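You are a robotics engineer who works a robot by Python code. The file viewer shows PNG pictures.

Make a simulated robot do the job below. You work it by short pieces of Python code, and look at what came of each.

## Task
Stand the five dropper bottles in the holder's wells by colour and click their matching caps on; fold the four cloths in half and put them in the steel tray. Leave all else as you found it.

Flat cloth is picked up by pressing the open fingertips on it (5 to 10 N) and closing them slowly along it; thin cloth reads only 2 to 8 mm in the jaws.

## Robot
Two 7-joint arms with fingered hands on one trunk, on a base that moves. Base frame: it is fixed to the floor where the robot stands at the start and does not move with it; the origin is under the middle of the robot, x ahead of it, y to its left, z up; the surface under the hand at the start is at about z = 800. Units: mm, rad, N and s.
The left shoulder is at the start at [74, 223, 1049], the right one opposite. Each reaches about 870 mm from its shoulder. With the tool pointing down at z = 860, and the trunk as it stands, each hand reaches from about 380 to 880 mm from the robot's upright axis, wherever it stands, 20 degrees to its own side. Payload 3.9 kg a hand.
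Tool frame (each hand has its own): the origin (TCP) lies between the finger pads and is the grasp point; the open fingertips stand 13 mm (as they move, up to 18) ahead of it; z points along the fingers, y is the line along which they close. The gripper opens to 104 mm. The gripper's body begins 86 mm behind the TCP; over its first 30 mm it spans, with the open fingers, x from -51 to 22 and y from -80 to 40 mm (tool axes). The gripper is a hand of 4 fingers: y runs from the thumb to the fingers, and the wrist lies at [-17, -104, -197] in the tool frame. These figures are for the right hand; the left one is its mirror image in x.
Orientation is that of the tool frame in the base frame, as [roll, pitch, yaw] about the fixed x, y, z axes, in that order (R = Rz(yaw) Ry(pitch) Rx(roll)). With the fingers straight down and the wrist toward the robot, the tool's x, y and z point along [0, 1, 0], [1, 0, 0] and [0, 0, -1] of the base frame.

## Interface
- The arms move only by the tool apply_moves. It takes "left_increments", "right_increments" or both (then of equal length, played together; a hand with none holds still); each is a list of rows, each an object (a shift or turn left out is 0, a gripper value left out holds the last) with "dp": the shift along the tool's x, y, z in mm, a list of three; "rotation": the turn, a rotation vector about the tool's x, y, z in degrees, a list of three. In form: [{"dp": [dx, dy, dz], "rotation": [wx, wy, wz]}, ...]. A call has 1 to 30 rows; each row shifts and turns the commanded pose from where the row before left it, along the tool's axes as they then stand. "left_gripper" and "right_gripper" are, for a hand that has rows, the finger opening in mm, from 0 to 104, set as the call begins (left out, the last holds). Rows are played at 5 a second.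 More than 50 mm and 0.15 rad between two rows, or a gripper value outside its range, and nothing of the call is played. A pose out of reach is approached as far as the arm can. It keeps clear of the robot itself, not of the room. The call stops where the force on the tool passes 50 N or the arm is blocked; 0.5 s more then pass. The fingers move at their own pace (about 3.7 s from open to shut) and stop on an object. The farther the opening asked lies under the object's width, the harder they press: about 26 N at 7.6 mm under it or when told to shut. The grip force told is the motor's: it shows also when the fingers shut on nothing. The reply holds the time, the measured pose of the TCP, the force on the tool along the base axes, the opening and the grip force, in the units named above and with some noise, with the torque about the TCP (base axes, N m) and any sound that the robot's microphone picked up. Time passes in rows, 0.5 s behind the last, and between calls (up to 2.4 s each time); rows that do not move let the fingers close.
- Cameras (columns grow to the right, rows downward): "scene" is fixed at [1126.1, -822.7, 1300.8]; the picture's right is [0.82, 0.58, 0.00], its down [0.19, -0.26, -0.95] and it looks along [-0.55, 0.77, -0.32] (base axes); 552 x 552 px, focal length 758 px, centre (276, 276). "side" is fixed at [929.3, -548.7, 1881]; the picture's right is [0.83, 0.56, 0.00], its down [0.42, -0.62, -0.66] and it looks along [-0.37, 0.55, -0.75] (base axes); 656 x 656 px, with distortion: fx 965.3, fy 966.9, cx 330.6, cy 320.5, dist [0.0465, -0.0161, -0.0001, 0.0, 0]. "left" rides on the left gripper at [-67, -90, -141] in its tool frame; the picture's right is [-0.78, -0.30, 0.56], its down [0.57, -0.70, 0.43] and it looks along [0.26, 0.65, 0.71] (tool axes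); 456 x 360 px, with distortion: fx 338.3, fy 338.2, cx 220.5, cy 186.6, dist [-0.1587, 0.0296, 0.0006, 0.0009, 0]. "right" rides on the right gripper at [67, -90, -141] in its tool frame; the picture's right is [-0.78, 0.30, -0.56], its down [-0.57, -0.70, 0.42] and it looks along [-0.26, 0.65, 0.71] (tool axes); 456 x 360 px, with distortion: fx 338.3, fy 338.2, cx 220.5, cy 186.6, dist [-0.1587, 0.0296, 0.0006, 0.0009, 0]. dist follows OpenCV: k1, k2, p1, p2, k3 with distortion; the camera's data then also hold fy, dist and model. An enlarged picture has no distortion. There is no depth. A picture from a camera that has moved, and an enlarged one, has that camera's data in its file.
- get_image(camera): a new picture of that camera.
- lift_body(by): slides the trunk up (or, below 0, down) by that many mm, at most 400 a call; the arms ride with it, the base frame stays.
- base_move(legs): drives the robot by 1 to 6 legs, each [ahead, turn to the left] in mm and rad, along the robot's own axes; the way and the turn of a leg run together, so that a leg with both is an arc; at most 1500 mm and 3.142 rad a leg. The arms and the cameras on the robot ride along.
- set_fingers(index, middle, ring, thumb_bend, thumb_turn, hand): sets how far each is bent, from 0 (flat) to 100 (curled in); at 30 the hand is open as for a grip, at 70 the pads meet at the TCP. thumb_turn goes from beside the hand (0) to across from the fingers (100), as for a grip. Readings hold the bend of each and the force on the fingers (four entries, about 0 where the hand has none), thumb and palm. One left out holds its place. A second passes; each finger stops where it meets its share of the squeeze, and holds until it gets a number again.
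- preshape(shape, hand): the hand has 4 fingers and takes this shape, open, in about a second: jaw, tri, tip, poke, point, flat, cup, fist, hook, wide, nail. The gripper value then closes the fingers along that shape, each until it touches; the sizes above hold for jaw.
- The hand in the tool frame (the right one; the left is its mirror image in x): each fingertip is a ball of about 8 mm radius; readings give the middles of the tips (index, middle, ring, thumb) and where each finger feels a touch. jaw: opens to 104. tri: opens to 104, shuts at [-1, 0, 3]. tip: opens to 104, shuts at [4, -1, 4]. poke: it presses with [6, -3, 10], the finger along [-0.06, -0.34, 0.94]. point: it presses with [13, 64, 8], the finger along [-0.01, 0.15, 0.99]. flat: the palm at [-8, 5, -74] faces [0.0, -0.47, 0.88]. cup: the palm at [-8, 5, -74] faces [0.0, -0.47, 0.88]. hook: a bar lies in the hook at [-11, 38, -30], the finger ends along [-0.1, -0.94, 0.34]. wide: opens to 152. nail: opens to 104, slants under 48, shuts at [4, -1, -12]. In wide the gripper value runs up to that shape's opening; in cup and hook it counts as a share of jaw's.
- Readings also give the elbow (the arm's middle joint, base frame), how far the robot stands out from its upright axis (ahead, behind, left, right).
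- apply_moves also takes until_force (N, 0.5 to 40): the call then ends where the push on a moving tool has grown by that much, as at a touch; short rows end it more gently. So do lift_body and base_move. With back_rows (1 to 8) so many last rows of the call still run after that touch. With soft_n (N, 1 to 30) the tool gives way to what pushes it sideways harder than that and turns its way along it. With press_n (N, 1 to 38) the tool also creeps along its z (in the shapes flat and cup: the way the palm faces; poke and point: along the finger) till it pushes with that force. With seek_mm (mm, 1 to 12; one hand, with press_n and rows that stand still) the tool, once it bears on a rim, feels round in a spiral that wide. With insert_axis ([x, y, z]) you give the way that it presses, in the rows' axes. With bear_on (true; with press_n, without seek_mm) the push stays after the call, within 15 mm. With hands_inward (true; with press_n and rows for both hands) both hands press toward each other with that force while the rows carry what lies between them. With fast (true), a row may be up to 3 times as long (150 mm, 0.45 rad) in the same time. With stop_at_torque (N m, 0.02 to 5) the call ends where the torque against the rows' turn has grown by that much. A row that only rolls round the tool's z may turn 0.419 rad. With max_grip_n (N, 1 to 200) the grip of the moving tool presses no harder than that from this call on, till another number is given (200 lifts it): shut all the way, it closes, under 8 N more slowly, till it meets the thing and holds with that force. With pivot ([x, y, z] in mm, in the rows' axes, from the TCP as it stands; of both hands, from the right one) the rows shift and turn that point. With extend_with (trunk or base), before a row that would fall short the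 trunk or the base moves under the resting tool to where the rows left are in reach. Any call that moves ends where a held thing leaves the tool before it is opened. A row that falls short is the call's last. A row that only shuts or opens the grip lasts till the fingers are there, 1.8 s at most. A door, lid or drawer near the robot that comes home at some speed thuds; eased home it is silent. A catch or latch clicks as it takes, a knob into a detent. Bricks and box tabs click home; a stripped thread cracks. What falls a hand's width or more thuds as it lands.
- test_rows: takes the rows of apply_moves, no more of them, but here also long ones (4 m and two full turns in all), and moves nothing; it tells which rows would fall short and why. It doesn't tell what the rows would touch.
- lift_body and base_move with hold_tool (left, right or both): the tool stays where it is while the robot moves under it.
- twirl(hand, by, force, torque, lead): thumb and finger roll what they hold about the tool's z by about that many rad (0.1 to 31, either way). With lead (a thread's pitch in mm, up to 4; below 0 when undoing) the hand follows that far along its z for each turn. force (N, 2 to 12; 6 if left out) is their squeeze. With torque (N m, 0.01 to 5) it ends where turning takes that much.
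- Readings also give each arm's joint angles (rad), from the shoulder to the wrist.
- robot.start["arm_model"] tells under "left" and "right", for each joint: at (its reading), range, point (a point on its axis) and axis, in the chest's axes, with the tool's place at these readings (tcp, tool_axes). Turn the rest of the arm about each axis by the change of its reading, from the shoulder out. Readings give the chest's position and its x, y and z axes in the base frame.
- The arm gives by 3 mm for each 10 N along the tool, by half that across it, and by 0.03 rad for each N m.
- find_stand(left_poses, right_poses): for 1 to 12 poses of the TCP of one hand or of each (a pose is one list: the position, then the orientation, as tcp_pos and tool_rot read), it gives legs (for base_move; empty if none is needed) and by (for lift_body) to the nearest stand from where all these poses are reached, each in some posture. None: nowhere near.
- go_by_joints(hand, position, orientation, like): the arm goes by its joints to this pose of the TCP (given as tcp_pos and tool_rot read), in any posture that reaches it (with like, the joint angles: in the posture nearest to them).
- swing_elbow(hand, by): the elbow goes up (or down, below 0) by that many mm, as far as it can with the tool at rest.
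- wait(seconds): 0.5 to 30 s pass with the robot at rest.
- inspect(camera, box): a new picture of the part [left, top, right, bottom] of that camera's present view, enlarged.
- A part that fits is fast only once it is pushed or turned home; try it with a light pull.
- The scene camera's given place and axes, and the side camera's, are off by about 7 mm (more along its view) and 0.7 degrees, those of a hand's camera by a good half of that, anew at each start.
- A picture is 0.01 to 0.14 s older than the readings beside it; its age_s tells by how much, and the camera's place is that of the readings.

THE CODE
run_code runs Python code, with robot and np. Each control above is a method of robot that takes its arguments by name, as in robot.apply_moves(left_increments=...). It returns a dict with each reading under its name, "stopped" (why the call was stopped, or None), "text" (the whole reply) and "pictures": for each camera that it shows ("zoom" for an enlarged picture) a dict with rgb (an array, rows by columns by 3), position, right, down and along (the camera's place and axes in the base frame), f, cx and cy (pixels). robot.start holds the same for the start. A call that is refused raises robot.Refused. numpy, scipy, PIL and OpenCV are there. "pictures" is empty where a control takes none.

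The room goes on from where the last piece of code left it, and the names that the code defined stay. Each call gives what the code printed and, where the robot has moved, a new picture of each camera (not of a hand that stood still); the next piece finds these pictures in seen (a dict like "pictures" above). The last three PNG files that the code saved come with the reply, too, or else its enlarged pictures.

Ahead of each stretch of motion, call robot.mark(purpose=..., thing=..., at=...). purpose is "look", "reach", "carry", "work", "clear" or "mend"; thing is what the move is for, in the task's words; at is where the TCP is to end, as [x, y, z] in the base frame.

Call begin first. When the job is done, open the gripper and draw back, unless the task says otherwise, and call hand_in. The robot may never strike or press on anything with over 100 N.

Request:
begin()

```text
The code runs in /workdir/runs/start0.
clock: 0.0
left_tcp_pos: [482.1, 393.4, 1034.8]
left_tool_rot: [-3.133, 0.003, 1.567]
left_wrist_force: [0.0, 0.0, 0.0]
left_wrist_torque: [0.0, 0.0, 0.0]
left_finger_gap: 103.9
left_gripper_force: 0.1
left_shape: jaw
left_bend: [30.0, 30.0, 30.0, 30.0, 98.0]
left_finger forces: [0.0, 0.1, 0.0, 0.0, 0.0, 0.1]
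left_fingertips: [[-12.2, 58.9, 3.2], [10.6, 60.0, 4.2], [35.0, 59.7, 0.1], [0.1, -59.5, 0.5]]
left_joint angles: [0.197, 1.346, 0.443, 2.162, 1.372, -1.682, 0.534]
left_elbow: [126.9, 505.1, 1005.0]
right_tcp_pos: [601.7, -36.4, 967.7]
right_tool_rot: [-3.14, -0.003, 1.576]
right_wrist_force: [0.0, 0.0, 0.0]
right_wrist_torque: [0.0, 0.0, 0.0]
right_finger_gap: 103.6
right_gripper_force: 0.1
right_shape: jaw
right_bend: [30.0, 30.0, 30.0, 30.0, 98.0]
right_finger forces: [0.0, 0.1, 0.0, 0.0, 0.0, 0.0]
right_fingertips: [[12.9, 58.9, 2.6], [-11.2, 60.1, 3.2], [-35.6, 58.9, -0.2], [0.1, -59.9, 1.2]]
right_joint angles: [1.22, 0.744, -0.852, 1.915, 0.874, -1.698, 1.194]
right_elbow: [349.9, -340.1, 1020.9]
trunk travel left (down, up): [-502.0, 438.0]
robot x, y, heading: [0.2, -0.7, 0.0]
stands out: [680.0, 240.0, 580.0, 410.0]
chest position: [0.4, 0.1, 1049.0]
chest axes: [[1.0, 0.0, -0.0002], [0.0, 1.0, -0.0001], [0.0002, 0.0001, 1.0]]
at 0 s; pictures: scene, right, left, side
```

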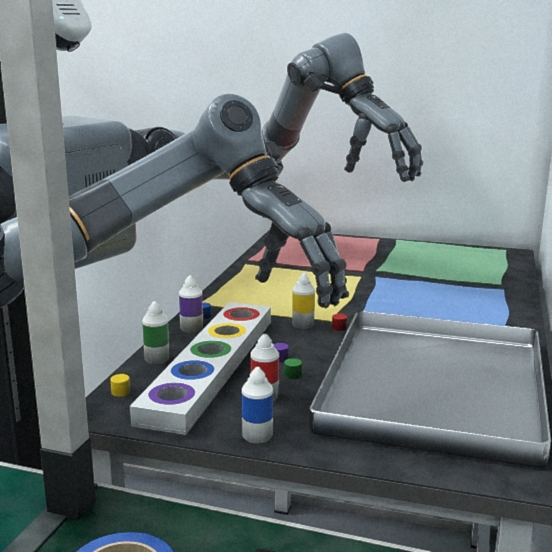

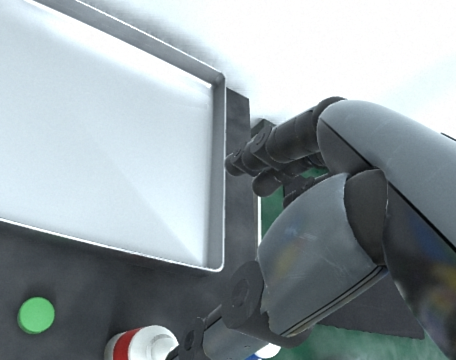

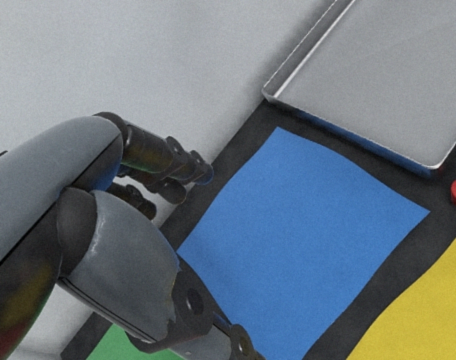

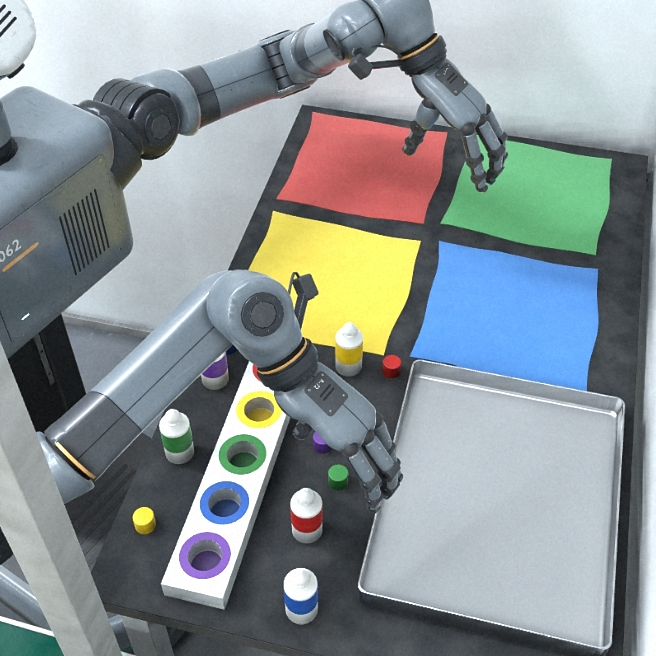

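```python
import numpy as np, cv2, json
from PIL import Image
print(robot.start.keys())
print(robot.start['arm_model'])
for k,v in robot.start['pictures'].items():
    print(k,{a:(b if a!='rgb' else b.shape) for a,b in v.items()})
r1=robot.inspect(camera='side',box=[110,300,410,640])
r2=robot.inspect(camera='scene',box=[90,250,370,470])
r3=robot.inspect(camera='side',box=[230,80,656,420])
for r in (r1,r2,r3):
    print({a:(b if a!='rgb' else b.shape) for a,b in r['pictures']['zoom'].items()})
```

```text
dict_keys(['stopped', 'text', 'clock', 'left_tcp_pos', 'left_tool_rot', 'left_wrist_force', 'left_wrist_torque', 'left_finger_gap', 'left_gripper_force', 'left_shape', 'left_bend', 'left_finger forces', 'left_fingertips', 'left_joint angles', 'left_elbow', 'right_tcp_pos', 'right_tool_rot', 'right_wrist_force', 'right_wrist_torque', 'right_finger_gap', 'right_gripper_force', 'right_shape', 'right_bend', 'right_finger forces', 'right_fingertips', 'right_joint angles', 'right_elbow', 'trunk travel left (down, up)', 'robot x, y, heading', 'stands out', 'chest position', 'chest axes', 'pictures', 'arm_model'])
{'left': {'at': [0.19705, 1.34547, 0.44314, 2.16316, 1.37096, -1.68232, 0.53355], 'range': [[-1.15192, 2.96706], [-0.40143, 2.56563], [-2.56563, 2.56563], [0.03491, 2.51327], [-2.86234, 2.86234], [-2.00713, 2.00713], [-3.00197, 3.00197]], 'point': [[69.8, 153.4, 0.1], [73.8, 222.8, 0.5], [82.4, 307.1, -18.1], [126.5, 505.2, -44.1], [210.0, 474.9, 25.8], [379.0, 410.9, 183.4], [411.7, 410.6, 139.3]], 'axis': [[0.0001, -0.9553, -0.2956], [0.9806, -0.0579, 0.1872], [-0.0982, -0.9719, 0.214], [0.5736, -0.231, -0.7859], [-0.6198, 0.5049, -0.6008], [-0.4111, -0.861, -0.2994], [-0.5953, 0.0048, 0.8035]], 'slides': [False, False, False, False, False, False, False], 'tcp': [481.8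, 393.1, -13.9], 'tool_axes': [[0.0029, 1.0, -0.0039], [1.0, -0.0029, -0.0081], [-0.0081, -0.0039, -1.0]]}, 'right': {'at': [1.22051, 0.74334, -0.85155, 1.91498, 0.87493, -1.69838, 1.19363], 'range': [[-1.15192, 2.96706], [-0.40143, 2.56563], [-2.56563, 2.56563], [0.03491, 2.51327], [-2.86234, 2.86234], [-2.00713, 2.00713], [-3.00197, 3.00197]], 'point': [[69.8, -153.7, 0.1], [89.1, -219.2, 12.9], [162.7, -262.7, -1.7], [350.2, -340.3, -27.5], [402.5, -245.8, 6.0], [497.4, -54.9, 115.6], [530.4, -54.5, 71.6]], 'axis': [[-0.0001, -0.9554, 0.2954], [-0.343, -0.2775, -0.8974], [0.8485, -0.5013, -0.1693], [-0.0074, -0.3312, 0.9435], [0.2118, 0.9217, 0.3251], [0.7454, -0.3675, 0.5562], [0.6, 0.0064, -0.8]], 'slides': [False, False, False, False, False, False, False], 'tcp': [601.3, -36.7, -81.1], 'tool_axes': [[-0.0045, 1.0, 0.0046], [1.0, 0.0045, -0.0022], [-0.0022, 0.0046, -1.0]]}}
scene {'position': array([1126.1, -822.7, 1300.8]), 'right': array([0.8156, 0.5786, 0.    ]), 'down': array([ 0.1863, -0.2626, -0.9468]), 'along': array([-0.5478,  0.7722, -0.3219]), 'f': 758.3, 'cx': 276.0, 'cy': 276.0, 'age_s': 0.073, 'rgb': (552, 552, 3)}
right {'position': array([ 512.4,   30.3, 1109.7]), 'right': array([ 0.3023, -0.777 ,  0.5522]), 'down': array([-0.6999, -0.5742, -0.4248]), 'along': array([ 0.6471, -0.2581, -0.7174]), 'f': 338.3, 'cx': 220.5, 'cy': 186.6, 'fy': 338.2, 'dist': array([-0.1587,  0.0296,  0.0006,  0.0009,  0.    ]), 'model': 'radial', 'age_s': 0.039, 'rgb': (360, 456, 3)}
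left {'position': array([ 392.7,  326.8, 1176.6]), 'right': array([-0.3032, -0.7771, -0.5514]), 'down': array([-0.7042,  0.5726, -0.4198]), 'along': array([ 0.642 ,  0.261 , -0.7209]), 'f': 338.3, 'cx': 220.5, 'cy': 186.6, 'fy': 338.2, 'dist': array([-0.1587,  0.0296,  0.0006,  0.0009,  0.    ]), 'model': 'radial', 'age_s': 0.029, 'rgb': (360, 456, 3)}
side {'position': array([ 929.3, -548.7, 1881. ]), 'right': array([0.8266, 0.5627, 0.    ]), 'down': array([ 0.4222, -0.6202, -0.6611]), 'along': array([-0.372 ,  0.5465, -0.7503]), 'f': 965.3, 'cx': 330.6, 'cy': 320.5, 'fy': 966.9, 'dist': array([ 0.0465, -0.0161, -0.0001,  0.    ,  0.    ]), 'model': 'radial', 'age_s': 0.066, 'rgb': (656, 656, 3)}
{'position': array([ 929.3, -548.7, 1881. ]), 'right': array([0.8266, 0.5627, 0.    ]), 'down': array([ 0.4222, -0.6202, -0.6611]), 'along': array([-0.372 ,  0.5465, -0.7503]), 'f': 1874.5, 'cx': 464.5, 'cy': 39.6, 'age_s': 0.066, 'rgb': (656, 656, 3)}
{'position': array([1126.1, -822.7, 1300.8]), 'right': array([0.8156, 0.5786, 0.    ]), 'down': array([ 0.1863, -0.2626, -0.9468]), 'along': array([-0.5478,  0.7722, -0.3219]), 'f': 1494.9, 'cx': 366.7, 'cy': 110.4, 'age_s': 0.073, 'rgb': (552, 552, 3)}
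{'position': array([ 929.3, -548.7, 1881. ]), 'right': array([0.8266, 0.5627, 0.    ]), 'down': array([ 0.4222, -0.6202, -0.6611]), 'along': array([-0.372 ,  0.5465, -0.7503]), 'f': 1492.7, 'cx': 155.4, 'cy': 436.3, 'age_s': 0.066, 'rgb': (656, 656, 3)}
at 0 s; pictures: 002_zoom.png, 003_zoom.png, 004_zoom.png
```

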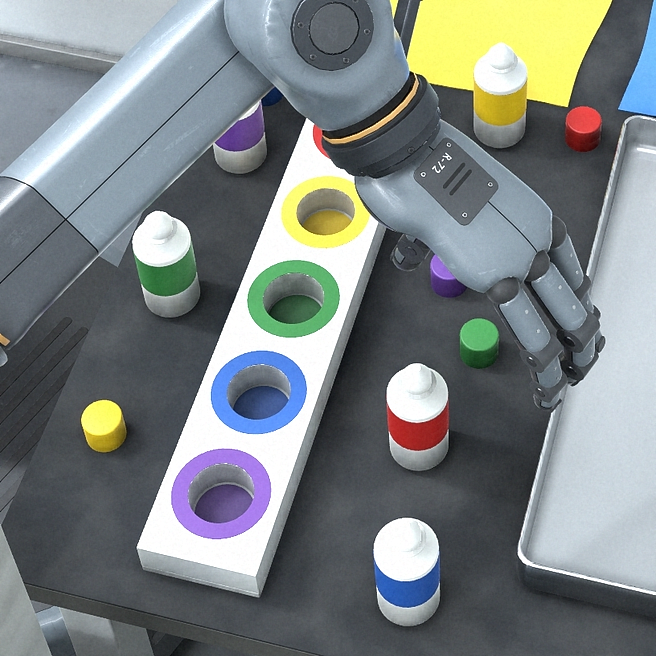

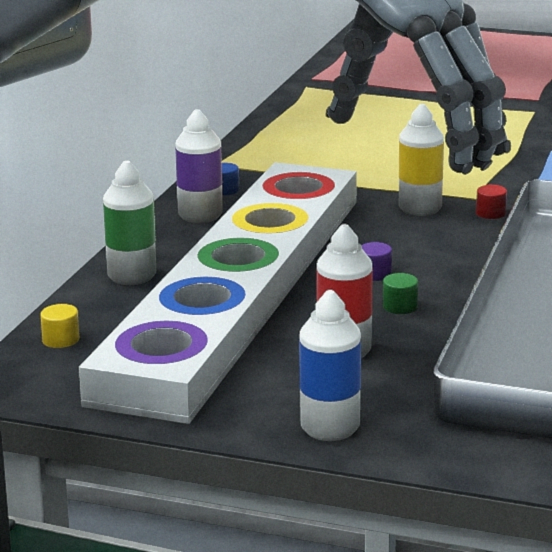

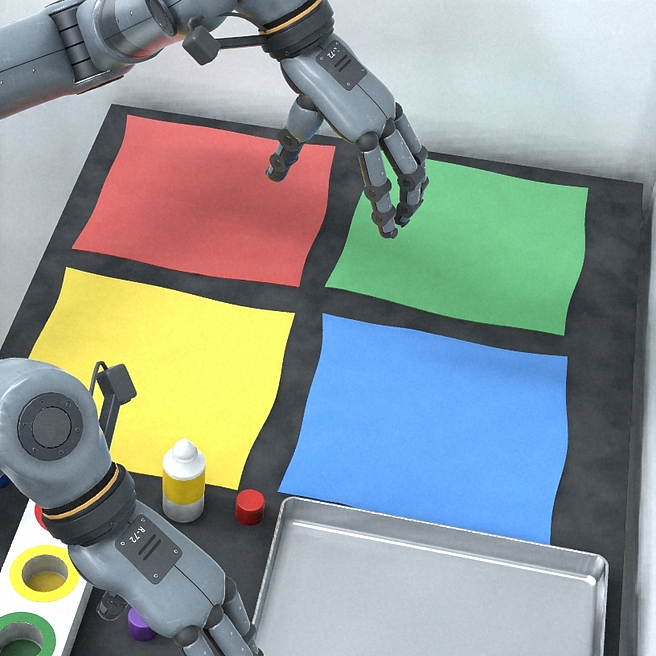

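```python
from scipy.spatial.transform import Rotation as Rot
def ray(cam,u,v):
    fx=cam['f']; fy=cam.get('fy',fx)
    if 'dist' in cam and cam['dist'] is not None:
        K=np.array([[fx,0,cam['cx']],[0,fy,cam['cy']],[0,0,1.]])
        p=cv2.undistortPoints(np.array([[[u,v]]],float),K,np.array(cam['dist'],float))[0,0]
    else: p=np.array([(u-cam['cx'])/fx,(v-cam['cy'])/fy])
    d=np.array(cam['right'])*p[0]+np.array(cam['down'])*p[1]+np.array(cam['along'])
    return np.array(cam['position'],float),d/np.linalg.norm(d)
def onz(cam,u,v,z):
    o,d=ray(cam,u,v); return o+d*(z-o[2])/d[2]
def proj(cam,P):
    P=np.atleast_2d(np.array(P,float))-np.array(cam['position'])
    X=np.stack([P@np.array(cam['right']),P@np.array(cam['down']),P@np.array(cam['along'])],1)
    fx=cam['f']; fy=cam.get('fy',fx)
    K=np.array([[fx,0,cam['cx']],[0,fy,cam['cy']],[0,0,1.]])
    d=np.array(cam['dist'],float) if 'dist' in cam else np.zeros(5)
    return cv2.projectPoints(X,np.zeros(3),np.zeros(3),K,d)[0][:,0]
def tri(*obs):
    A=np.zeros((3,3));b=np.zeros(3);rs=[]
    for cam,u,v in obs:
        o,d=ray(cam,u,v);M=np.eye(3)-np.outer(d,d);A+=M;b+=M@o;rs.append((o,M))
    p=np.linalg.solve(A,b)
    return p,[round(float(np.linalg.norm(M@(p-o))),1) for o,M in rs]
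def zoom(cam,box):
    return robot.inspect(camera=cam,box=list(box))['pictures']['zoom']
np.set_printoptions(precision=1,suppress=True)
S0=robot.start['pictures']
za=zoom('scene',[215,325,315,445])
zb=zoom('side',[255,455,375,635])
zc=zoom('scene',[100,265,230,405])
```

```text
at 0 s; pictures: 005_zoom.png, 006_zoom.png, 007_zoom.png
```

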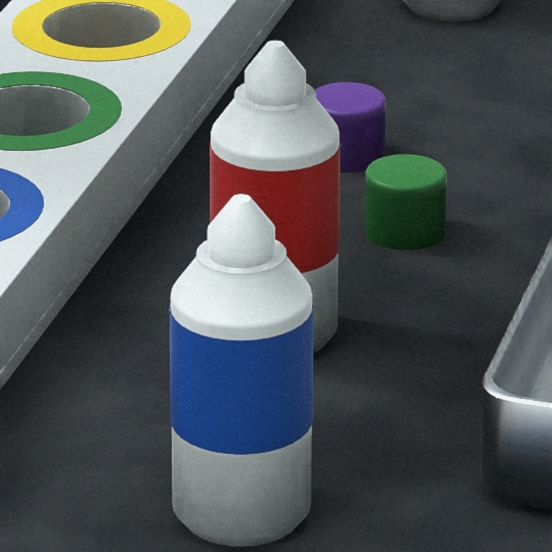

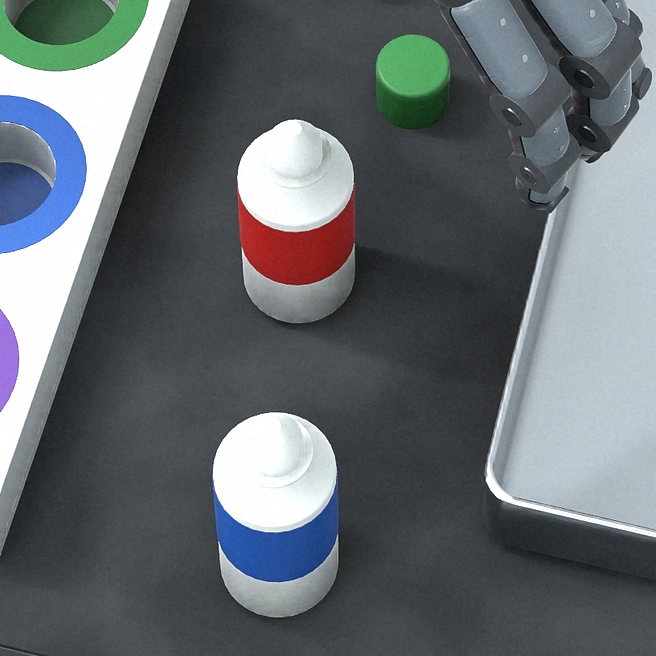

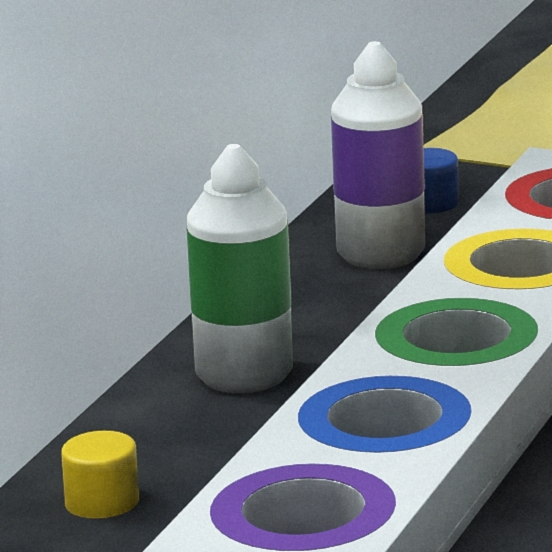

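```python
Z1=r1['pictures']['zoom'];Z2=r2['pictures']['zoom'];Z3=r3['pictures']['zoom']
pts={
 'w_purple':((221,493),(161,342)),
 'w_blue':((258.5,391.5),(202,295)),
 'w_green':((293.5,298.5),(238,254)),
 'w_yellow':((326,212),(270,217)),
 'b_blue':((412,521),(330,291)),
 'b_red':((417,366),(344,225)),
 'b_green':((157,213),(126,162)),
 'b_yellow':((501,45),(421,105)),
 'c_yellow':((102,418),(59,312)),
 'c_green':((479,334),(400,280)),
 'c_red':((584,121),(491,191)),
 'h1':((137,548),(79,368)),
 'h2':((260,573),(188,382)),
 'h1b':((143,570),(83,407)),
 'h2b':((260,597),(191,423)),
}
for k,(a,b) in pts.items():
    print(k,*tri((Z1,*a),(Z2,*b)))
zd=zoom('side',[120,470,280,630])
ze=zoom('scene',[270,260,370,350])
zf=zoom('side',[300,300,420,400])
```

```text
w_purple [ 497.3 -175.9  835.1] [1.9, 1.9]
w_blue [ 472.4 -107.   835.4] [2.2, 2.2]
w_green [447.9 -38.6 835.7] [2.4, 2.4]
w_yellow [423.7  29.6 836.5] [2.6, 2.6]
b_blue [ 622.8 -152.   898. ] [0.2, 0.2]
b_red [568.2 -66.1 898.7] [1.8, 1.8]
b_green [365.  -67.8 900.7] [2.3, 2.3]
b_yellow [468.4 178.7 898.5] [2.9, 2.9]
c_yellow [ 399.1 -175.2  828.6] [2.1, 2.1]
c_green [561.   13.  825.1] [2.0, 2.0]
c_red [523.1 206.4 824. ] [2.6, 2.6]
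h1 [ 478.4 -232.4  834.8] [1.8, 1.8]
h2 [ 548.2 -204.1  834.4] [0.5, 0.5]
h1b [ 479.1 -232.6  806.8] [2.3, 2.3]
h2b [ 548.8 -206.   806. ] [2.1, 2.1]
at 0 s; pictures: 008_zoom.png, 009_zoom.png, 010_zoom.png
```

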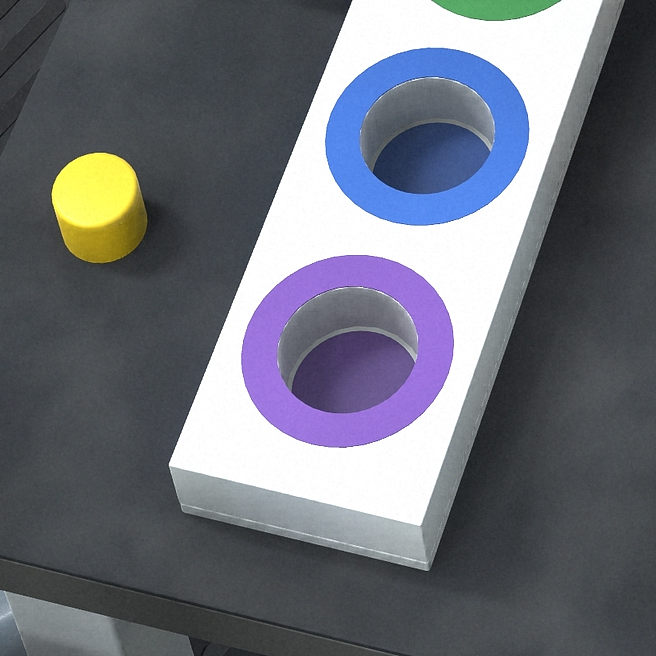

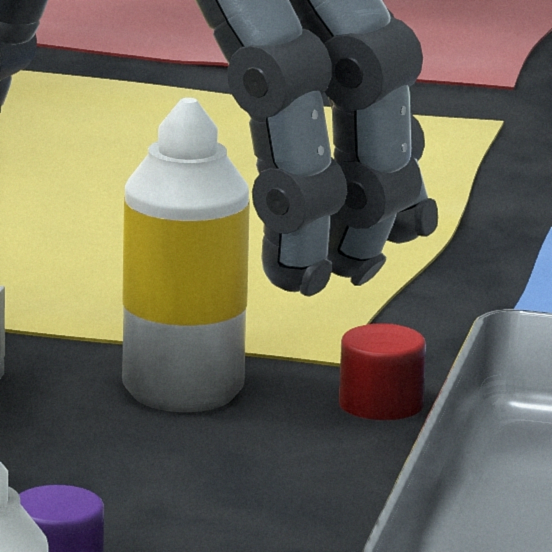

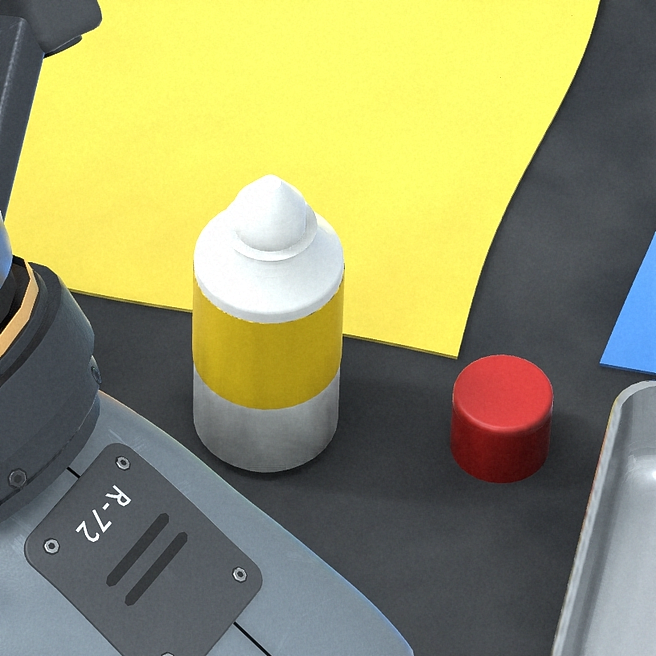

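```python
RZ0=zoom('right',[0,0,360,360])
LZ0=zoom('left',[96,0,456,360])
SZt=zoom('scene',[290,220,552,482])
for z in (RZ0,LZ0,SZt): print({a:(b if a!='rgb' else b.shape) for a,b in z.items()})
```

```text
{'position': array([ 512.4,   30.3, 1109.7]), 'right': array([ 0.3, -0.8,  0.6]), 'down': array([-0.7, -0.6, -0.4]), 'along': array([ 0.6, -0.3, -0.7]), 'f': 296.4, 'cx': 239.3, 'cy': 187.4, 'age_s': 0.039, 'rgb': (360, 456, 3)}
{'position': array([ 392.7,  326.8, 1176.6]), 'right': array([-0.3, -0.8, -0.6]), 'down': array([-0.7,  0.6, -0.4]), 'along': array([ 0.6,  0.3, -0.7]), 'f': 294.4, 'cx': 218.2, 'cy': 187.4, 'age_s': 0.029, 'rgb': (360, 456, 3)}
{'position': array([1126.1, -822.7, 1300.8]), 'right': array([0.8, 0.6, 0. ]), 'down': array([ 0.2, -0.3, -0.9]), 'along': array([-0.5,  0.8, -0.3]), 'f': 1597.6, 'cx': -29.5, 'cy': 118.0, 'age_s': 0.073, 'rgb': (552, 552, 3)}
at 0 s; pictures: 011_zoom.png, 012_zoom.png, 013_zoom.png
```

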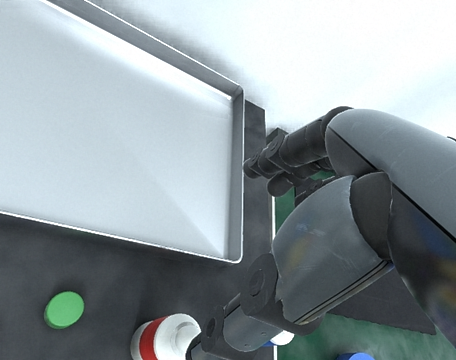

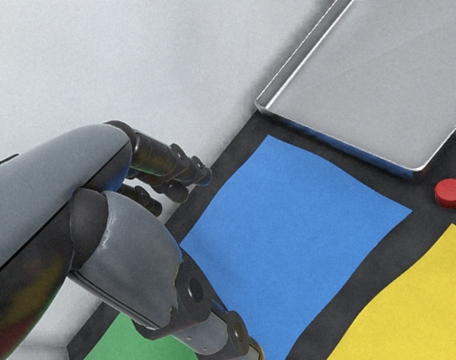

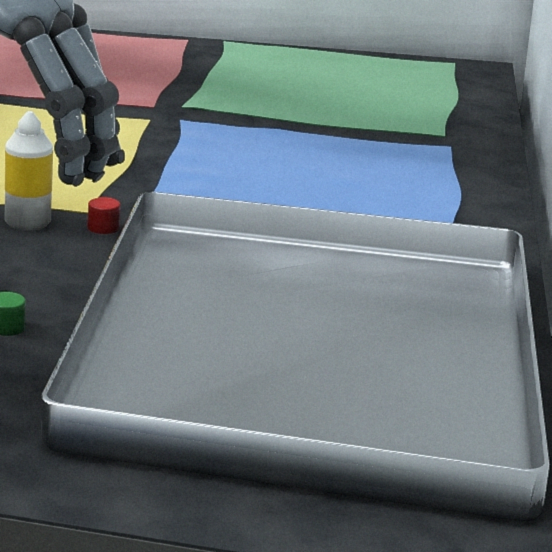

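```python
DZt=zoom('side',[340,340,656,656])
SZc=zoom('scene',[190,190,410,350])
DZh=zoom('side',[250,370,430,550])
```

```text
at 0 s; pictures: 014_zoom.png, 015_zoom.png, 016_zoom.png
```

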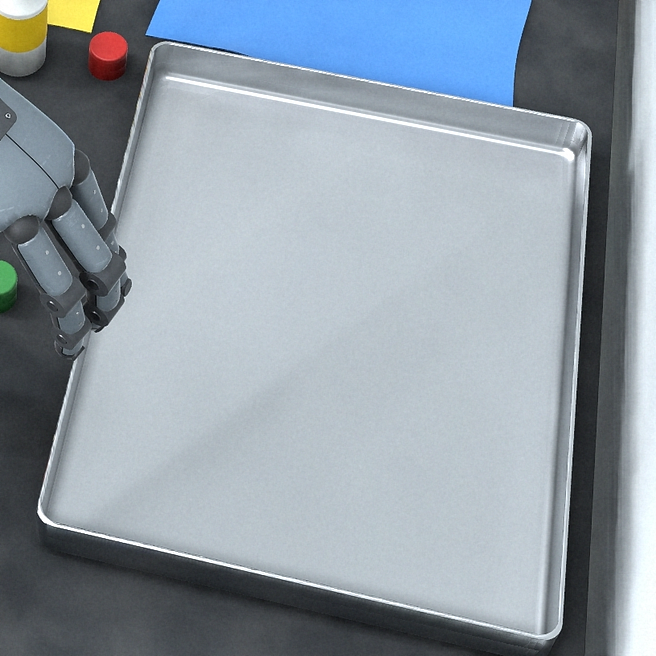

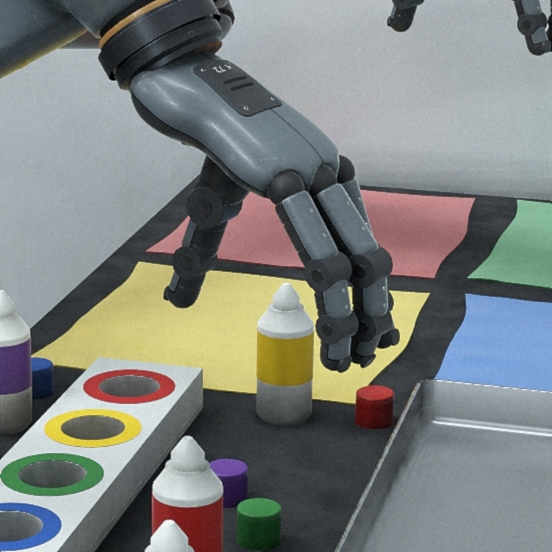

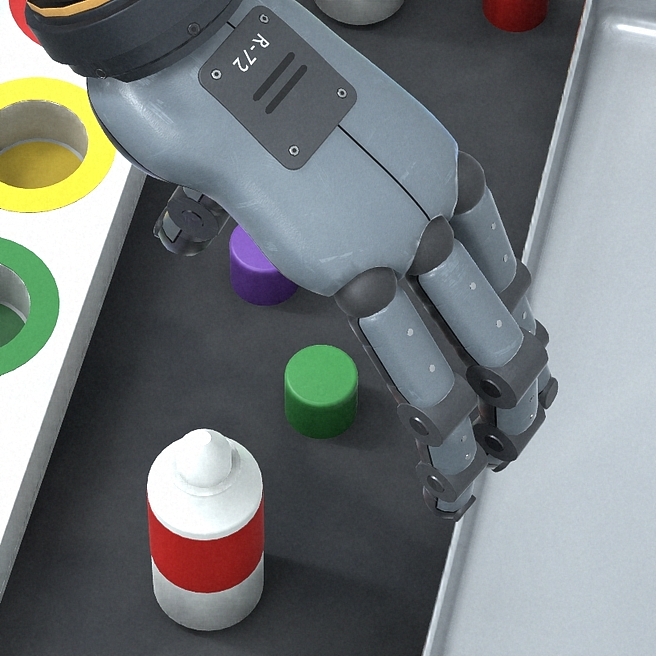

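```python
def mm(cam,px,P):
    return px*((np.array(P)-cam['position'])@cam['along'])/cam['f']
print('bottle d',mm(za,312-171,[622,-152,850]),mm(zb,338-214,[622,-152,865]))
print('nozzle',mm(za,274-208,[622,-152,885]),'collar',mm(za,287-196,[622,-152,880]))
print('cap d',mm(za,446-366,[561,13,820]),mm(zd,145-53,[399,-175,820]),mm(zf,553-453,[523,206,820]))
print('well d',mm(zd,419-277,[497,-176,835]),'ring',mm(zd,454-241,[497,-176,835]))
# heights on blue bottle
def zat(cam,u,v,xy):
    o,d=ray(cam,u,v); t=((np.array(xy)-o[:2])@d[:2])/(d[:2]@d[:2]); return (o+t*d)
for n,v in dict(tip=196,nozwide=233,collar=256,shoulder=300,labtop=312,labbot=425,bottom=510).items(): print(n,zat(za,241,v,[622.8,-152]))
print('cap',zat(za,406,171,[561,13]),zat(za,405,231,[561,13]))
zt=804
cl={'red':[(127,115),(335,146),(299,286),(72,248)],'green':[(372,152),(588,187),(564,335),(325,287)],'blue':[(323,313),(567,357),(548,549),(278,491)],'yellow':[(66,267),(295,313),(238,489),(5,440)]}
for k,v in cl.items(): print(k,[onz(Z3,*p,zt)[:2] for p in v])
print('tray',[onz(DZt,*p,838)[:2] for p in [(155,40),(593,123),(560,643),(35,520)]])
print('table',[onz(S0['side'],*p,zt)[:2] for p in [(303,105),(648,156),(625,650),(70,595)]])
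print(tri((DZt,47,521),(SZt,50,402)),tri((DZt,162,42),(SZt,150,193)),tri((DZt,583,122),(SZt,515,229)))
print(tri((Z3,323,313),(SZt,181,121)),tri((Z3,567,357),(SZt,451,146)),tri((Z3,588,187),(SZt,456,63)),tri((Z3,295,313),(SZt,150,120)))
```

```text
bottle d 37.9632471303251 38.196895931936
nozzle 17.55685787512184 collar 24.249171389255206
cap d 25.449431569290756 27.76616920362903 25.765201531143994
well d 41.129539541330644 ring 61.69430931199597
tip [ 622.6 -152.1  898. ]
nozwide [ 622.6 -152.2  887.2]
collar [ 622.5 -152.2  880.4]
shoulder [ 622.4 -152.3  867.3]
labtop [ 622.4 -152.3  863.8]
labbot [ 622.2 -152.5  829.6]
bottom [ 622.  -152.6  803.4]
cap [563.2  14.4 824.9] [563.   14.4 803.8]
red [array([ 81.5, 636.9]), array([314.9, 724.2]), array([401.6, 495.8]), array([168. , 409.4])]
green [array([355.8, 738.5]), array([587.7, 819.9]), array([663.1, 585.1]), array([425.1, 509.9])]
blue [array([443.1, 474.5]), array([678.6, 557.6]), array([764.1, 323. ]), array([527.9, 243.9])]
yellow [array([180.7, 381.3]), array([419.1, 458.1]), array([495.9, 225. ]), array([278.7, 150.6])]
tray [array([548.4, 217.7]), array([817.2, 317.4]), array([939. , -15.6]), array([ 670., -114.])]
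table [array([ 55.5, 644.4]), array([637.1, 860.2]), array([952. ,  12.2]), array([ 383.6, -295. ])]
(array([ 676.6, -109.7,  837. ]), [1.2, 1.2]) (array([555.3, 222.4, 835.7]), [3.5, 3.5]) (array([814.3, 318.9, 834.5]), [3.4, 3.4])
(array([446.6, 477.2, 803.5]), [4.4, 4.4]) (array([681.9, 561.5, 802.1]), [4.2, 4.2]) (array([591.9, 827.2, 800.7]), [5.9, 5.9]) (array([422.9, 459.5, 804.8]), [4.1, 4.1])
at 0 s; pictures: none, as the robot has not moved
```

```python
from scipy.optimize import least_squares
print('purple b',onz(zc,375,43,899),'blue cap',onz(zc,434,158,825),'purple cap',onz(za,349,96,825),'red well',onz(Z2,299,185,836))
AM=robot.start['arm_model']
def fk(hand,q,full=False):
    m=AM[hand]; R=np.eye(3); t=np.zeros(3); P=[]
    for i in range(7):
        a=np.array(m['axis'][i]);a=a/np.linalg.norm(a);p=np.array(m['point'][i])
        P.append(R@p+t)
        Ri=Rot.from_rotvec(a*(q[i]-m['at'][i])).as_matrix()
        t=R@(p-Ri@p)+t; R=R@Ri
    T=R@np.array(m['tcp'])+t; A=R@np.array(m['tool_axes']).T
    return (T,A,P) if full else (T,A)
def Rdown(yaw,tilt=0,side=0):
    # yaw: heading (deg) of tool y; tilt>0 leans the fingers away from the robot (toward +y tool)
    R=Rot.from_euler('xyz',[np.pi,0,np.radians(90+yaw)]).as_matrix()
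    return R@Rot.from_euler('x',-tilt,degrees=True).as_matrix()@Rot.from_euler('y',side,degrees=True).as_matrix()
def pose(p,R): return list(map(float,p))+list(map(float,Rot.from_matrix(R).as_euler('xyz')))
print(np.round(Rdown(0),2),np.round(Rdown(0,20),2))
objs=dict(bb=(622.8,-152),br=(568,-66),bg=(365,-68),by=(468,179),bp=(320,60),cy=(399,-175),cg=(561,13),cr=(523,206),cb=(320,130),cp=(515,50),wp=(497,-176),wb=(472,-107),wg=(448,-39),wy=(424,30),wr=(399,98))
for k,p in objs.items():
    z={'b':858,'c':818,'w':900}[k[0]]
    out=[]
    for h in ('right','left'):
        r=robot.find_stand(**{h+'_poses':[pose([*p,z],Rdown(20))]})
        out.append({a:b for a,b in r.items() if a in('legs','by')} if r else None)
    print(k,out)
print(r)
```

```text
purple b [326.7  59.7 899. ] blue cap [306.6 117.8 825. ] purple cap [515.1  51.5 825. ] red well [401.6 100.1 836. ]
[[ 0.  1.  0.]
 [ 1. -0. -0.]
 [ 0.  0. -1.]] [[ 0.   0.9  0.3]
 [ 1.  -0.  -0. ]
 [ 0.   0.3 -0.9]]
bb [{'legs': [], 'by': 0.0}, {'legs': [[0.0, -0.785], [106.1, 0.0], [0.0, 0.785]], 'by': 100.0}]
br [{'legs': [], 'by': 0.0}, {'legs': [], 'by': 100.0}]
bg [{'legs': [], 'by': 0.0}, {'legs': [], 'by': 0.0}]
by [{'legs': [], 'by': 0.0}, {'legs': [], 'by': 0.0}]
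bp [{'legs': [], 'by': 0.0}, {'legs': [], 'by': 0.0}]
cy [{'legs': [], 'by': 0.0}, {'legs': [], 'by': 0.0}]
cg [{'legs': [], 'by': 0.0}, {'legs': [], 'by': 0.0}]
cr [{'legs': [], 'by': 0.0}, {'legs': [], 'by': 0.0}]
cb [{'legs': [], 'by': 0.0}, {'legs': [[-75.0, 0.0]], 'by': 0.0}]
cp [{'legs': [], 'by': 0.0}, {'legs': [], 'by': 0.0}]
wp [{'legs': [], 'by': 0.0}, {'legs': [[0.0, -0.785], [106.1, 0.0], [0.0, 0.785]], 'by': 0.0}]
wb [{'legs': [], 'by': 0.0}, {'legs': [], 'by': 100.0}]
wg [{'legs': [], 'by': 0.0}, {'legs': [], 'by': 0.0}]
wy [{'legs': [], 'by': 0.0}, {'legs': [], 'by': 0.0}]
wr [{'legs': [], 'by': 0.0}, {'legs': [], 'by': 0.0}]
{'stopped': None, 'text': 'legs: []\nby: 0.0', 'legs': [], 'by': 0.0, 'pictures': {}}
at 0 s; pictures: scene, side
```

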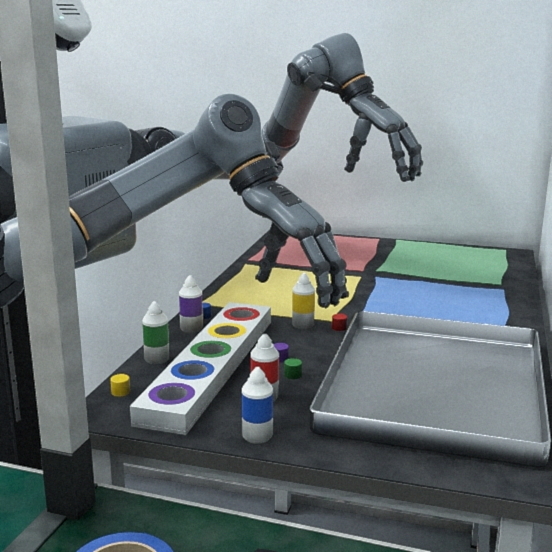

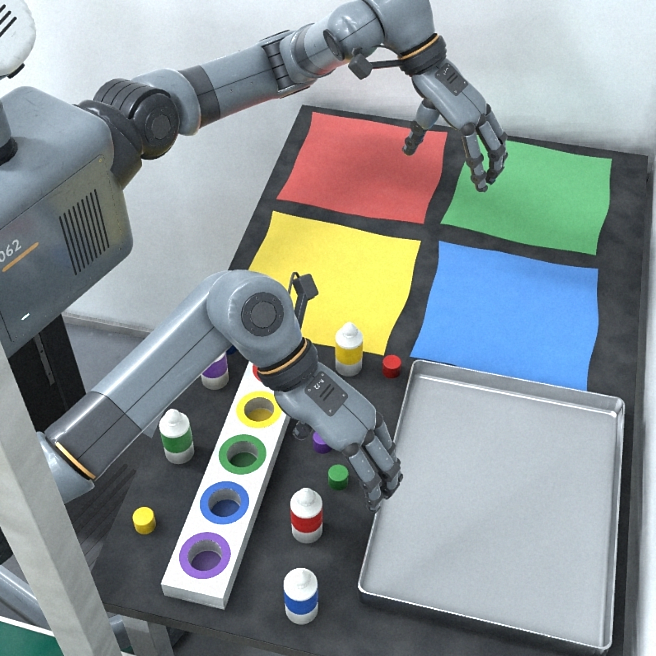

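```python
from scipy import ndimage as ndi
from scipy.spatial import cKDTree
HUE=dict(red=0,yellow=52,green=130,blue=217,purple=268)
def cmask(rgb,col,smin=0.33,dh=22):
    im=cv2.GaussianBlur(rgb,(0,0),1.0)
    hsv=cv2.cvtColor(im.astype(np.float32)/255,cv2.COLOR_RGB2HSV)
    d=np.abs((hsv[...,0]-HUE[col]+180)%360-180)
    return ((d<dh)&(hsv[...,1]>smin)&(hsv[...,2]>0.08))
def circ(P,r,dz=0,n=180,ax=None):
    t=np.linspace(0,2*np.pi,n,endpoint=False)
    C=np.stack([r*np.cos(t),r*np.sin(t),np.full(n,float(dz))],1)
    if ax is not None: C=C@ax.T
    return np.array(P)+C
def dens(poly,step=2.0):
    out=[]
    for a,b in zip(poly,np.roll(poly,-1,0)):
        n=max(1,int(np.linalg.norm(b-a)/step)); out+=list(a+(b-a)*np.arange(n)[:,None]/n)
    return np.array(out)
CAPR,CAPH,BR,LABH=13.0,21.5,19.1,34.0
def outline(cam,kind,P):
    P=np.array(P,float)
    if kind=='ring': return proj(cam,circ(P,30.8))
    if kind=='cap':   # P = top centre
        pts=np.vstack([circ(P,CAPR-1.5,0),circ(P,CAPR-0.4,-0.45),circ(P,CAPR,-1.5),circ(P,CAPR,-CAPH+0.5)])
        return dens(cv2.convexHull(proj(cam,pts).astype(np.float32))[:,0])
    if kind=='label': # P = label centre
        d=np.array(cam['position'])-P; a0=np.arctan2(d[1],d[0]); h=np.arccos(min(1,BR/np.hypot(d[0],d[1])))
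        t=np.linspace(a0-h,a0+h,60); arc=np.stack([BR*np.cos(t),BR*np.sin(t),0*t],1)
        return dens(proj(cam,np.vstack([P+arc+[0,0,LABH/2],P+arc[::-1]-[0,0,LABH/2]])))
def fit(cam,kind,col,P,smin=0.33,vis=None,scale=False):
    m=cmask(cam['rgb'],col,smin); P=np.array(P,float)
    o=outline(cam,kind,P); c=proj(cam,P)[0]
    lab,n=ndi.label(m)
    if n==0: return None
    # component nearest to the model
    best=None
    mm_=np.zeros(m.shape,np.uint8); cv2.fillPoly(mm_,[np.round(o).astype(np.int32)],1)
    mm_=cv2.dilate(mm_,np.ones((9,9),np.uint8))
    cnt=np.bincount(lab[mm_>0],minlength=n+1); cnt[0]=0
    if cnt.max()<20: return None
    mk=ndi.binary_fill_holes(lab==cnt.argmax())
    big=cv2.resize(cv2.GaussianBlur(mk.astype(np.float32),(0,0),0.8),None,fx=3,fy=3,interpolation=cv2.INTER_LINEAR)>0.5
    cs=max(cv2.findContours(big.astype(np.uint8),cv2.RETR_EXTERNAL,cv2.CHAIN_APPROX_NONE)[0],key=len)[:,0]
    cs=(cs+0.5)/3-0.5
    H,W=m.shape; cs=cs[(cs[:,0]>1)&(cs[:,1]>1)&(cs[:,0]<W-2)&(cs[:,1]<H-2)]
    T=cKDTree(cs); size=np.ptp(o[:,0])
    def res(x,s=False):
        oo=c+(o-c)*(1+(x[2] if s else 0))+x[:2]; return T.query(oo)[0]
    best=None
    for x0 in ([0,0],(cs.min(0)+cs.max(0))/2-(o.min(0)+o.max(0))/2):
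        x=np.array([*x0,0.])
        for fs in (size*0.1,size*0.03,max(0.6,size*0.008)):
            r=least_squares(lambda x:res(x,scale),x,loss='cauchy',f_scale=fs,diff_step=None,x_scale=[1,1,0.01]); x=r.x
        if best is None or r.cost<best.cost: best=r
    x=best.x; oo=c+(o-c)*(1+(x[2] if scale else 0))+x[:2]
    inl=float(np.mean(res(x,scale)<max(1.2,size*0.02)))
    if vis is not None:
        for p in oo[::2]: cv2.circle(vis,(int(round(p[0])),int(round(p[1]))),0,(255,0,255),-1)
    return dict(uv=c+x[:2],inl=round(inl,2),s=round(float(x[2]),3))
OBJ={ 'w_purple':[497.3,-175.9,835],'w_blue':[472.4,-107,835],'w_green':[448,-38.6,835],'w_yellow':[423.7,29.6,835],'w_red':[400,99,835],
 'b_blue':[622.8,-152,847],'b_red':[568.2,-66.1,847],'b_green':[365,-67.8,847],'b_yellow':[468.4,178.7,847],'b_purple':[326,60,847],
 'c_yellow':[399,-175,825],'c_green':[561,13,825],'c_red':[523,206,825],'c_blue':[307,118,825],'c_purple':[515,51,825]}
KIND=dict(w='ring',b='label',c='cap')
def zoomat(camname,P,half,base=None):
    cam=(base or S0)[camname]; c=proj(cam,P)[0]; H,W=cam['rgb'].shape[:2]
    hw=half*W/H
    l=min(max(0,c[0]-hw),W-2*hw); t=min(max(0,c[1]-half),H-2*half)
    return zoom(camname,[int(l),int(t),int(l+2*hw),int(t+2*half)])
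OBS=[];tiles={'scene':[],'side':[]}
for k,P in OBJ.items():
    for cn in ('scene','side'):
        z=zoomat(cn,P,46 if cn=='scene' else 55); vis=z['rgb'].copy()
        f=fit(z,KIND[k[0]],k[2:],P,vis=vis,scale=True)
        print(k,cn,f)
        if f: OBS.append((k,cn,z,f))
        tiles[cn].append(cv2.resize(vis,(300,300),interpolation=cv2.INTER_AREA))
for cn in tiles:
    t=tiles[cn]; Image.fromarray(np.vstack([np.hstack(t[i:i+5]) for i in (0,5,10)])).save(f'fit_{cn}.png')
```

```text
w_purple scene {'uv': array([287. , 277.5]), 'inl': 1.0, 's': -0.011}
w_purple side {'uv': array([320.5, 328.5]), 'inl': 1.0, 's': -0.01}
w_blue scene {'uv': array([291. , 279.9]), 'inl': 1.0, 's': -0.005}
w_blue side {'uv': array([317.9, 330.5]), 'inl': 1.0, 's': -0.006}
w_green scene {'uv': array([286.5, 275.1]), 'inl': 1.0, 's': -0.015}
w_green side {'uv': array([317.9, 327.8]), 'inl': 1.0, 's': -0.012}
w_yellow scene {'uv': array([287.8, 278.2]), 'inl': 1.0, 's': -0.006}
w_yellow side {'uv': array([315.4, 322.9]), 'inl': 0.87, 's': -0.008}
w_red scene {'uv': array([284.7, 275.1]), 'inl': 1.0, 's': -0.011}
w_red side {'uv': array([179.7, 329.3]), 'inl': 1.0, 's': -1.0}
b_blue scene {'uv': array([278.5, 274.5]), 'inl': 0.98, 's': 0.006}
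b_blue side {'uv': array([308.7, 337.5]), 'inl': 1.0, 's': 0.017}
b_red scene {'uv': array([286.2, 272.6]), 'inl': 0.72, 's': 0.001}
b_red side {'uv': array([318.6, 331.1]), 'inl': 0.96, 's': 0.01}
b_green scene {'uv': array([283. , 261.2]), 'inl': 0.87, 's': -0.05}
b_green side {'uv': array([314.9, 323. ]), 'inl': 0.82, 's': -0.009}
b_yellow scene {'uv': array([361.9, 214.9]), 'inl': 1.0, 's': -1.018}
b_yellow side {'uv': array([321.3, 323.8]), 'inl': 0.44, 's': 0.014}
b_purple scene {'uv': array([272.5, 270.2]), 'inl': 0.87, 's': -0.053}
b_purple side {'uv': array([316.3, 367.8]), 'inl': 0.35, 's': -0.257}
c_yellow scene {'uv': array([287.3, 263.6]), 'inl': 0.94, 's': 0.025}
c_yellow side {'uv': array([315.3, 321.1]), 'inl': 1.0, 's': 0.018}
c_green scene {'uv': array([289.1, 276.1]), 'inl': 0.87, 's': 0.012}
c_green side {'uv': array([322.6, 332.2]), 'inl': 0.98, 's': 0.003}
c_red scene {'uv': array([290.3, 277.7]), 'inl': 0.75, 's': 0.015}
c_red side {'uv': array([322.1, 325.8]), 'inl': 0.98, 's': 0.011}
c_blue scene {'uv': array([285.4, 271.2]), 'inl': 0.56, 's': -0.442}
c_blue side {'uv': array([351.3, 414.3]), 'inl': 1.0, 's': -1.0}
c_purple scene {'uv': array([296.6, 276.9]), 'inl': 0.44, 's': -0.396}
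c_purple side {'uv': array([284.1, 371.5]), 'inl': 0.42, 's': -0.436}
at 0 s; pictures: fit_scene.png, fit_side.png
```

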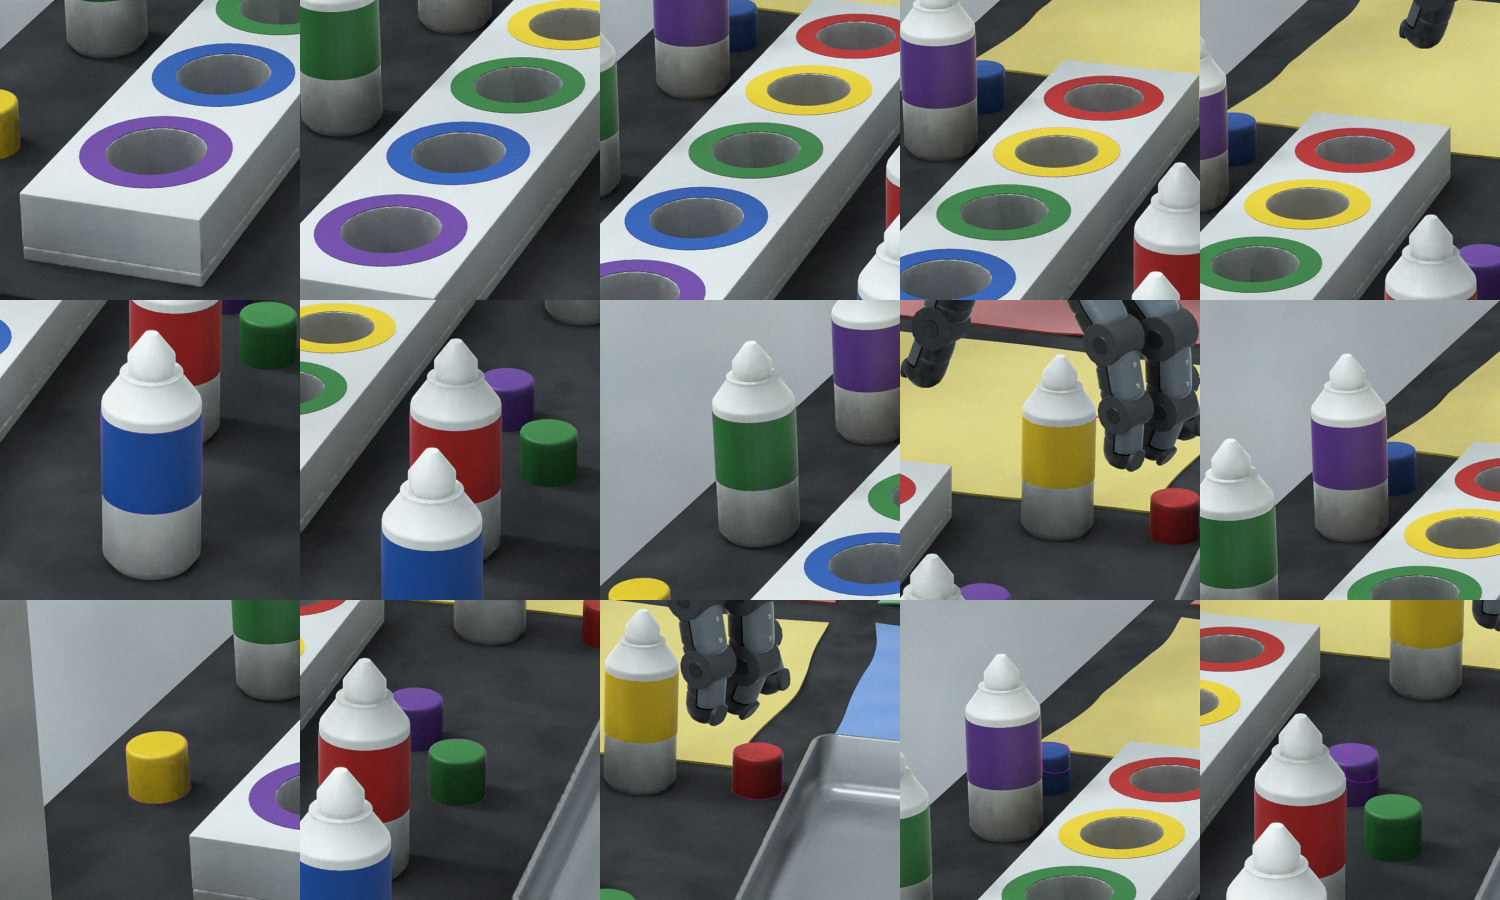

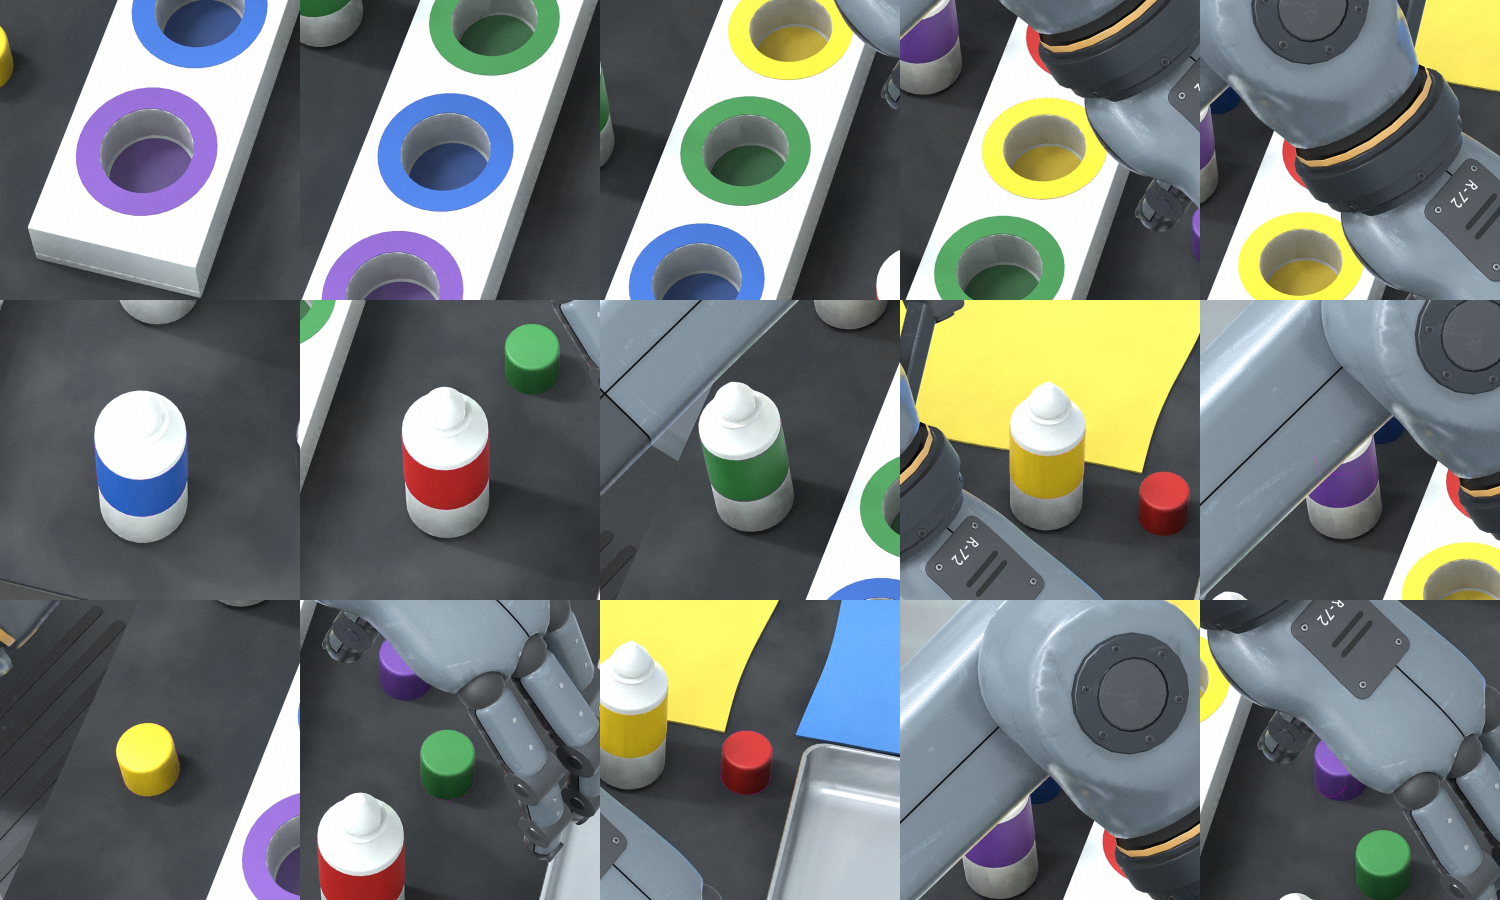

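```python
COR={'bl_nr':[528,244,804],'bl_fr':[764,323,804],'bl_fl':[680,559,804],'bl_nl':[445,476,804],'ye_fr':[496,225,804],'ye_fl':[420,458,804],'ye_nl':[181,381,804],'re_nr':[168,409,804],'gr_fl':[589,822,804],'gr_fr':[663,585,804],'gr_nr':[425,510,804],'re_fr':[402,496,804]}
CZ={}
def sheet(names,cn,half,fn,base=None,D=COR):
    ts=[]
    for k in names:
        z=zoomat(cn,D[k],half,base); CZ[(k,cn)]=z
        c=proj(z,D[k])[0]; x0=int(np.clip(c[0]-100,0,z['rgb'].shape[1]-200)); y0=int(np.clip(c[1]-100,0,z['rgb'].shape[0]-200))
        t=cv2.resize(z['rgb'][y0:y0+200,x0:x0+200],(300,300),interpolation=cv2.INTER_CUBIC); z['off']=(x0,y0)
        cv2.putText(t,k,(3,14),0,0.5,(255,255,255),1); ts.append(t)
    while len(ts)%4: ts.append(np.zeros((300,300,3),np.uint8))
    Image.fromarray(np.vstack([np.hstack(ts[i:i+4]) for i in range(0,len(ts),4)])).save(fn)
sheet(list(COR),'side',55,'c_side.png')
sheet(list(COR),'scene',46,'c_scene.png')
sheet(['bl_nr','bl_fr','bl_fl','ye_fr'],'left',30,'c_left.png')
z=zoomat('right',OBJ['c_green'],40); f=fit(z,'cap','green',OBJ['c_green'],scale=True); print(f, proj(z,OBJ['c_green'])); OBS.append(('c_green','right',z,f))
```

```text
{'uv': array([187.7, 171.8]), 'inl': 0.99, 's': 0.03} [[244.5 168.4]]
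at 0 s; pictures: c_side.png, c_scene.png, c_left.png
```

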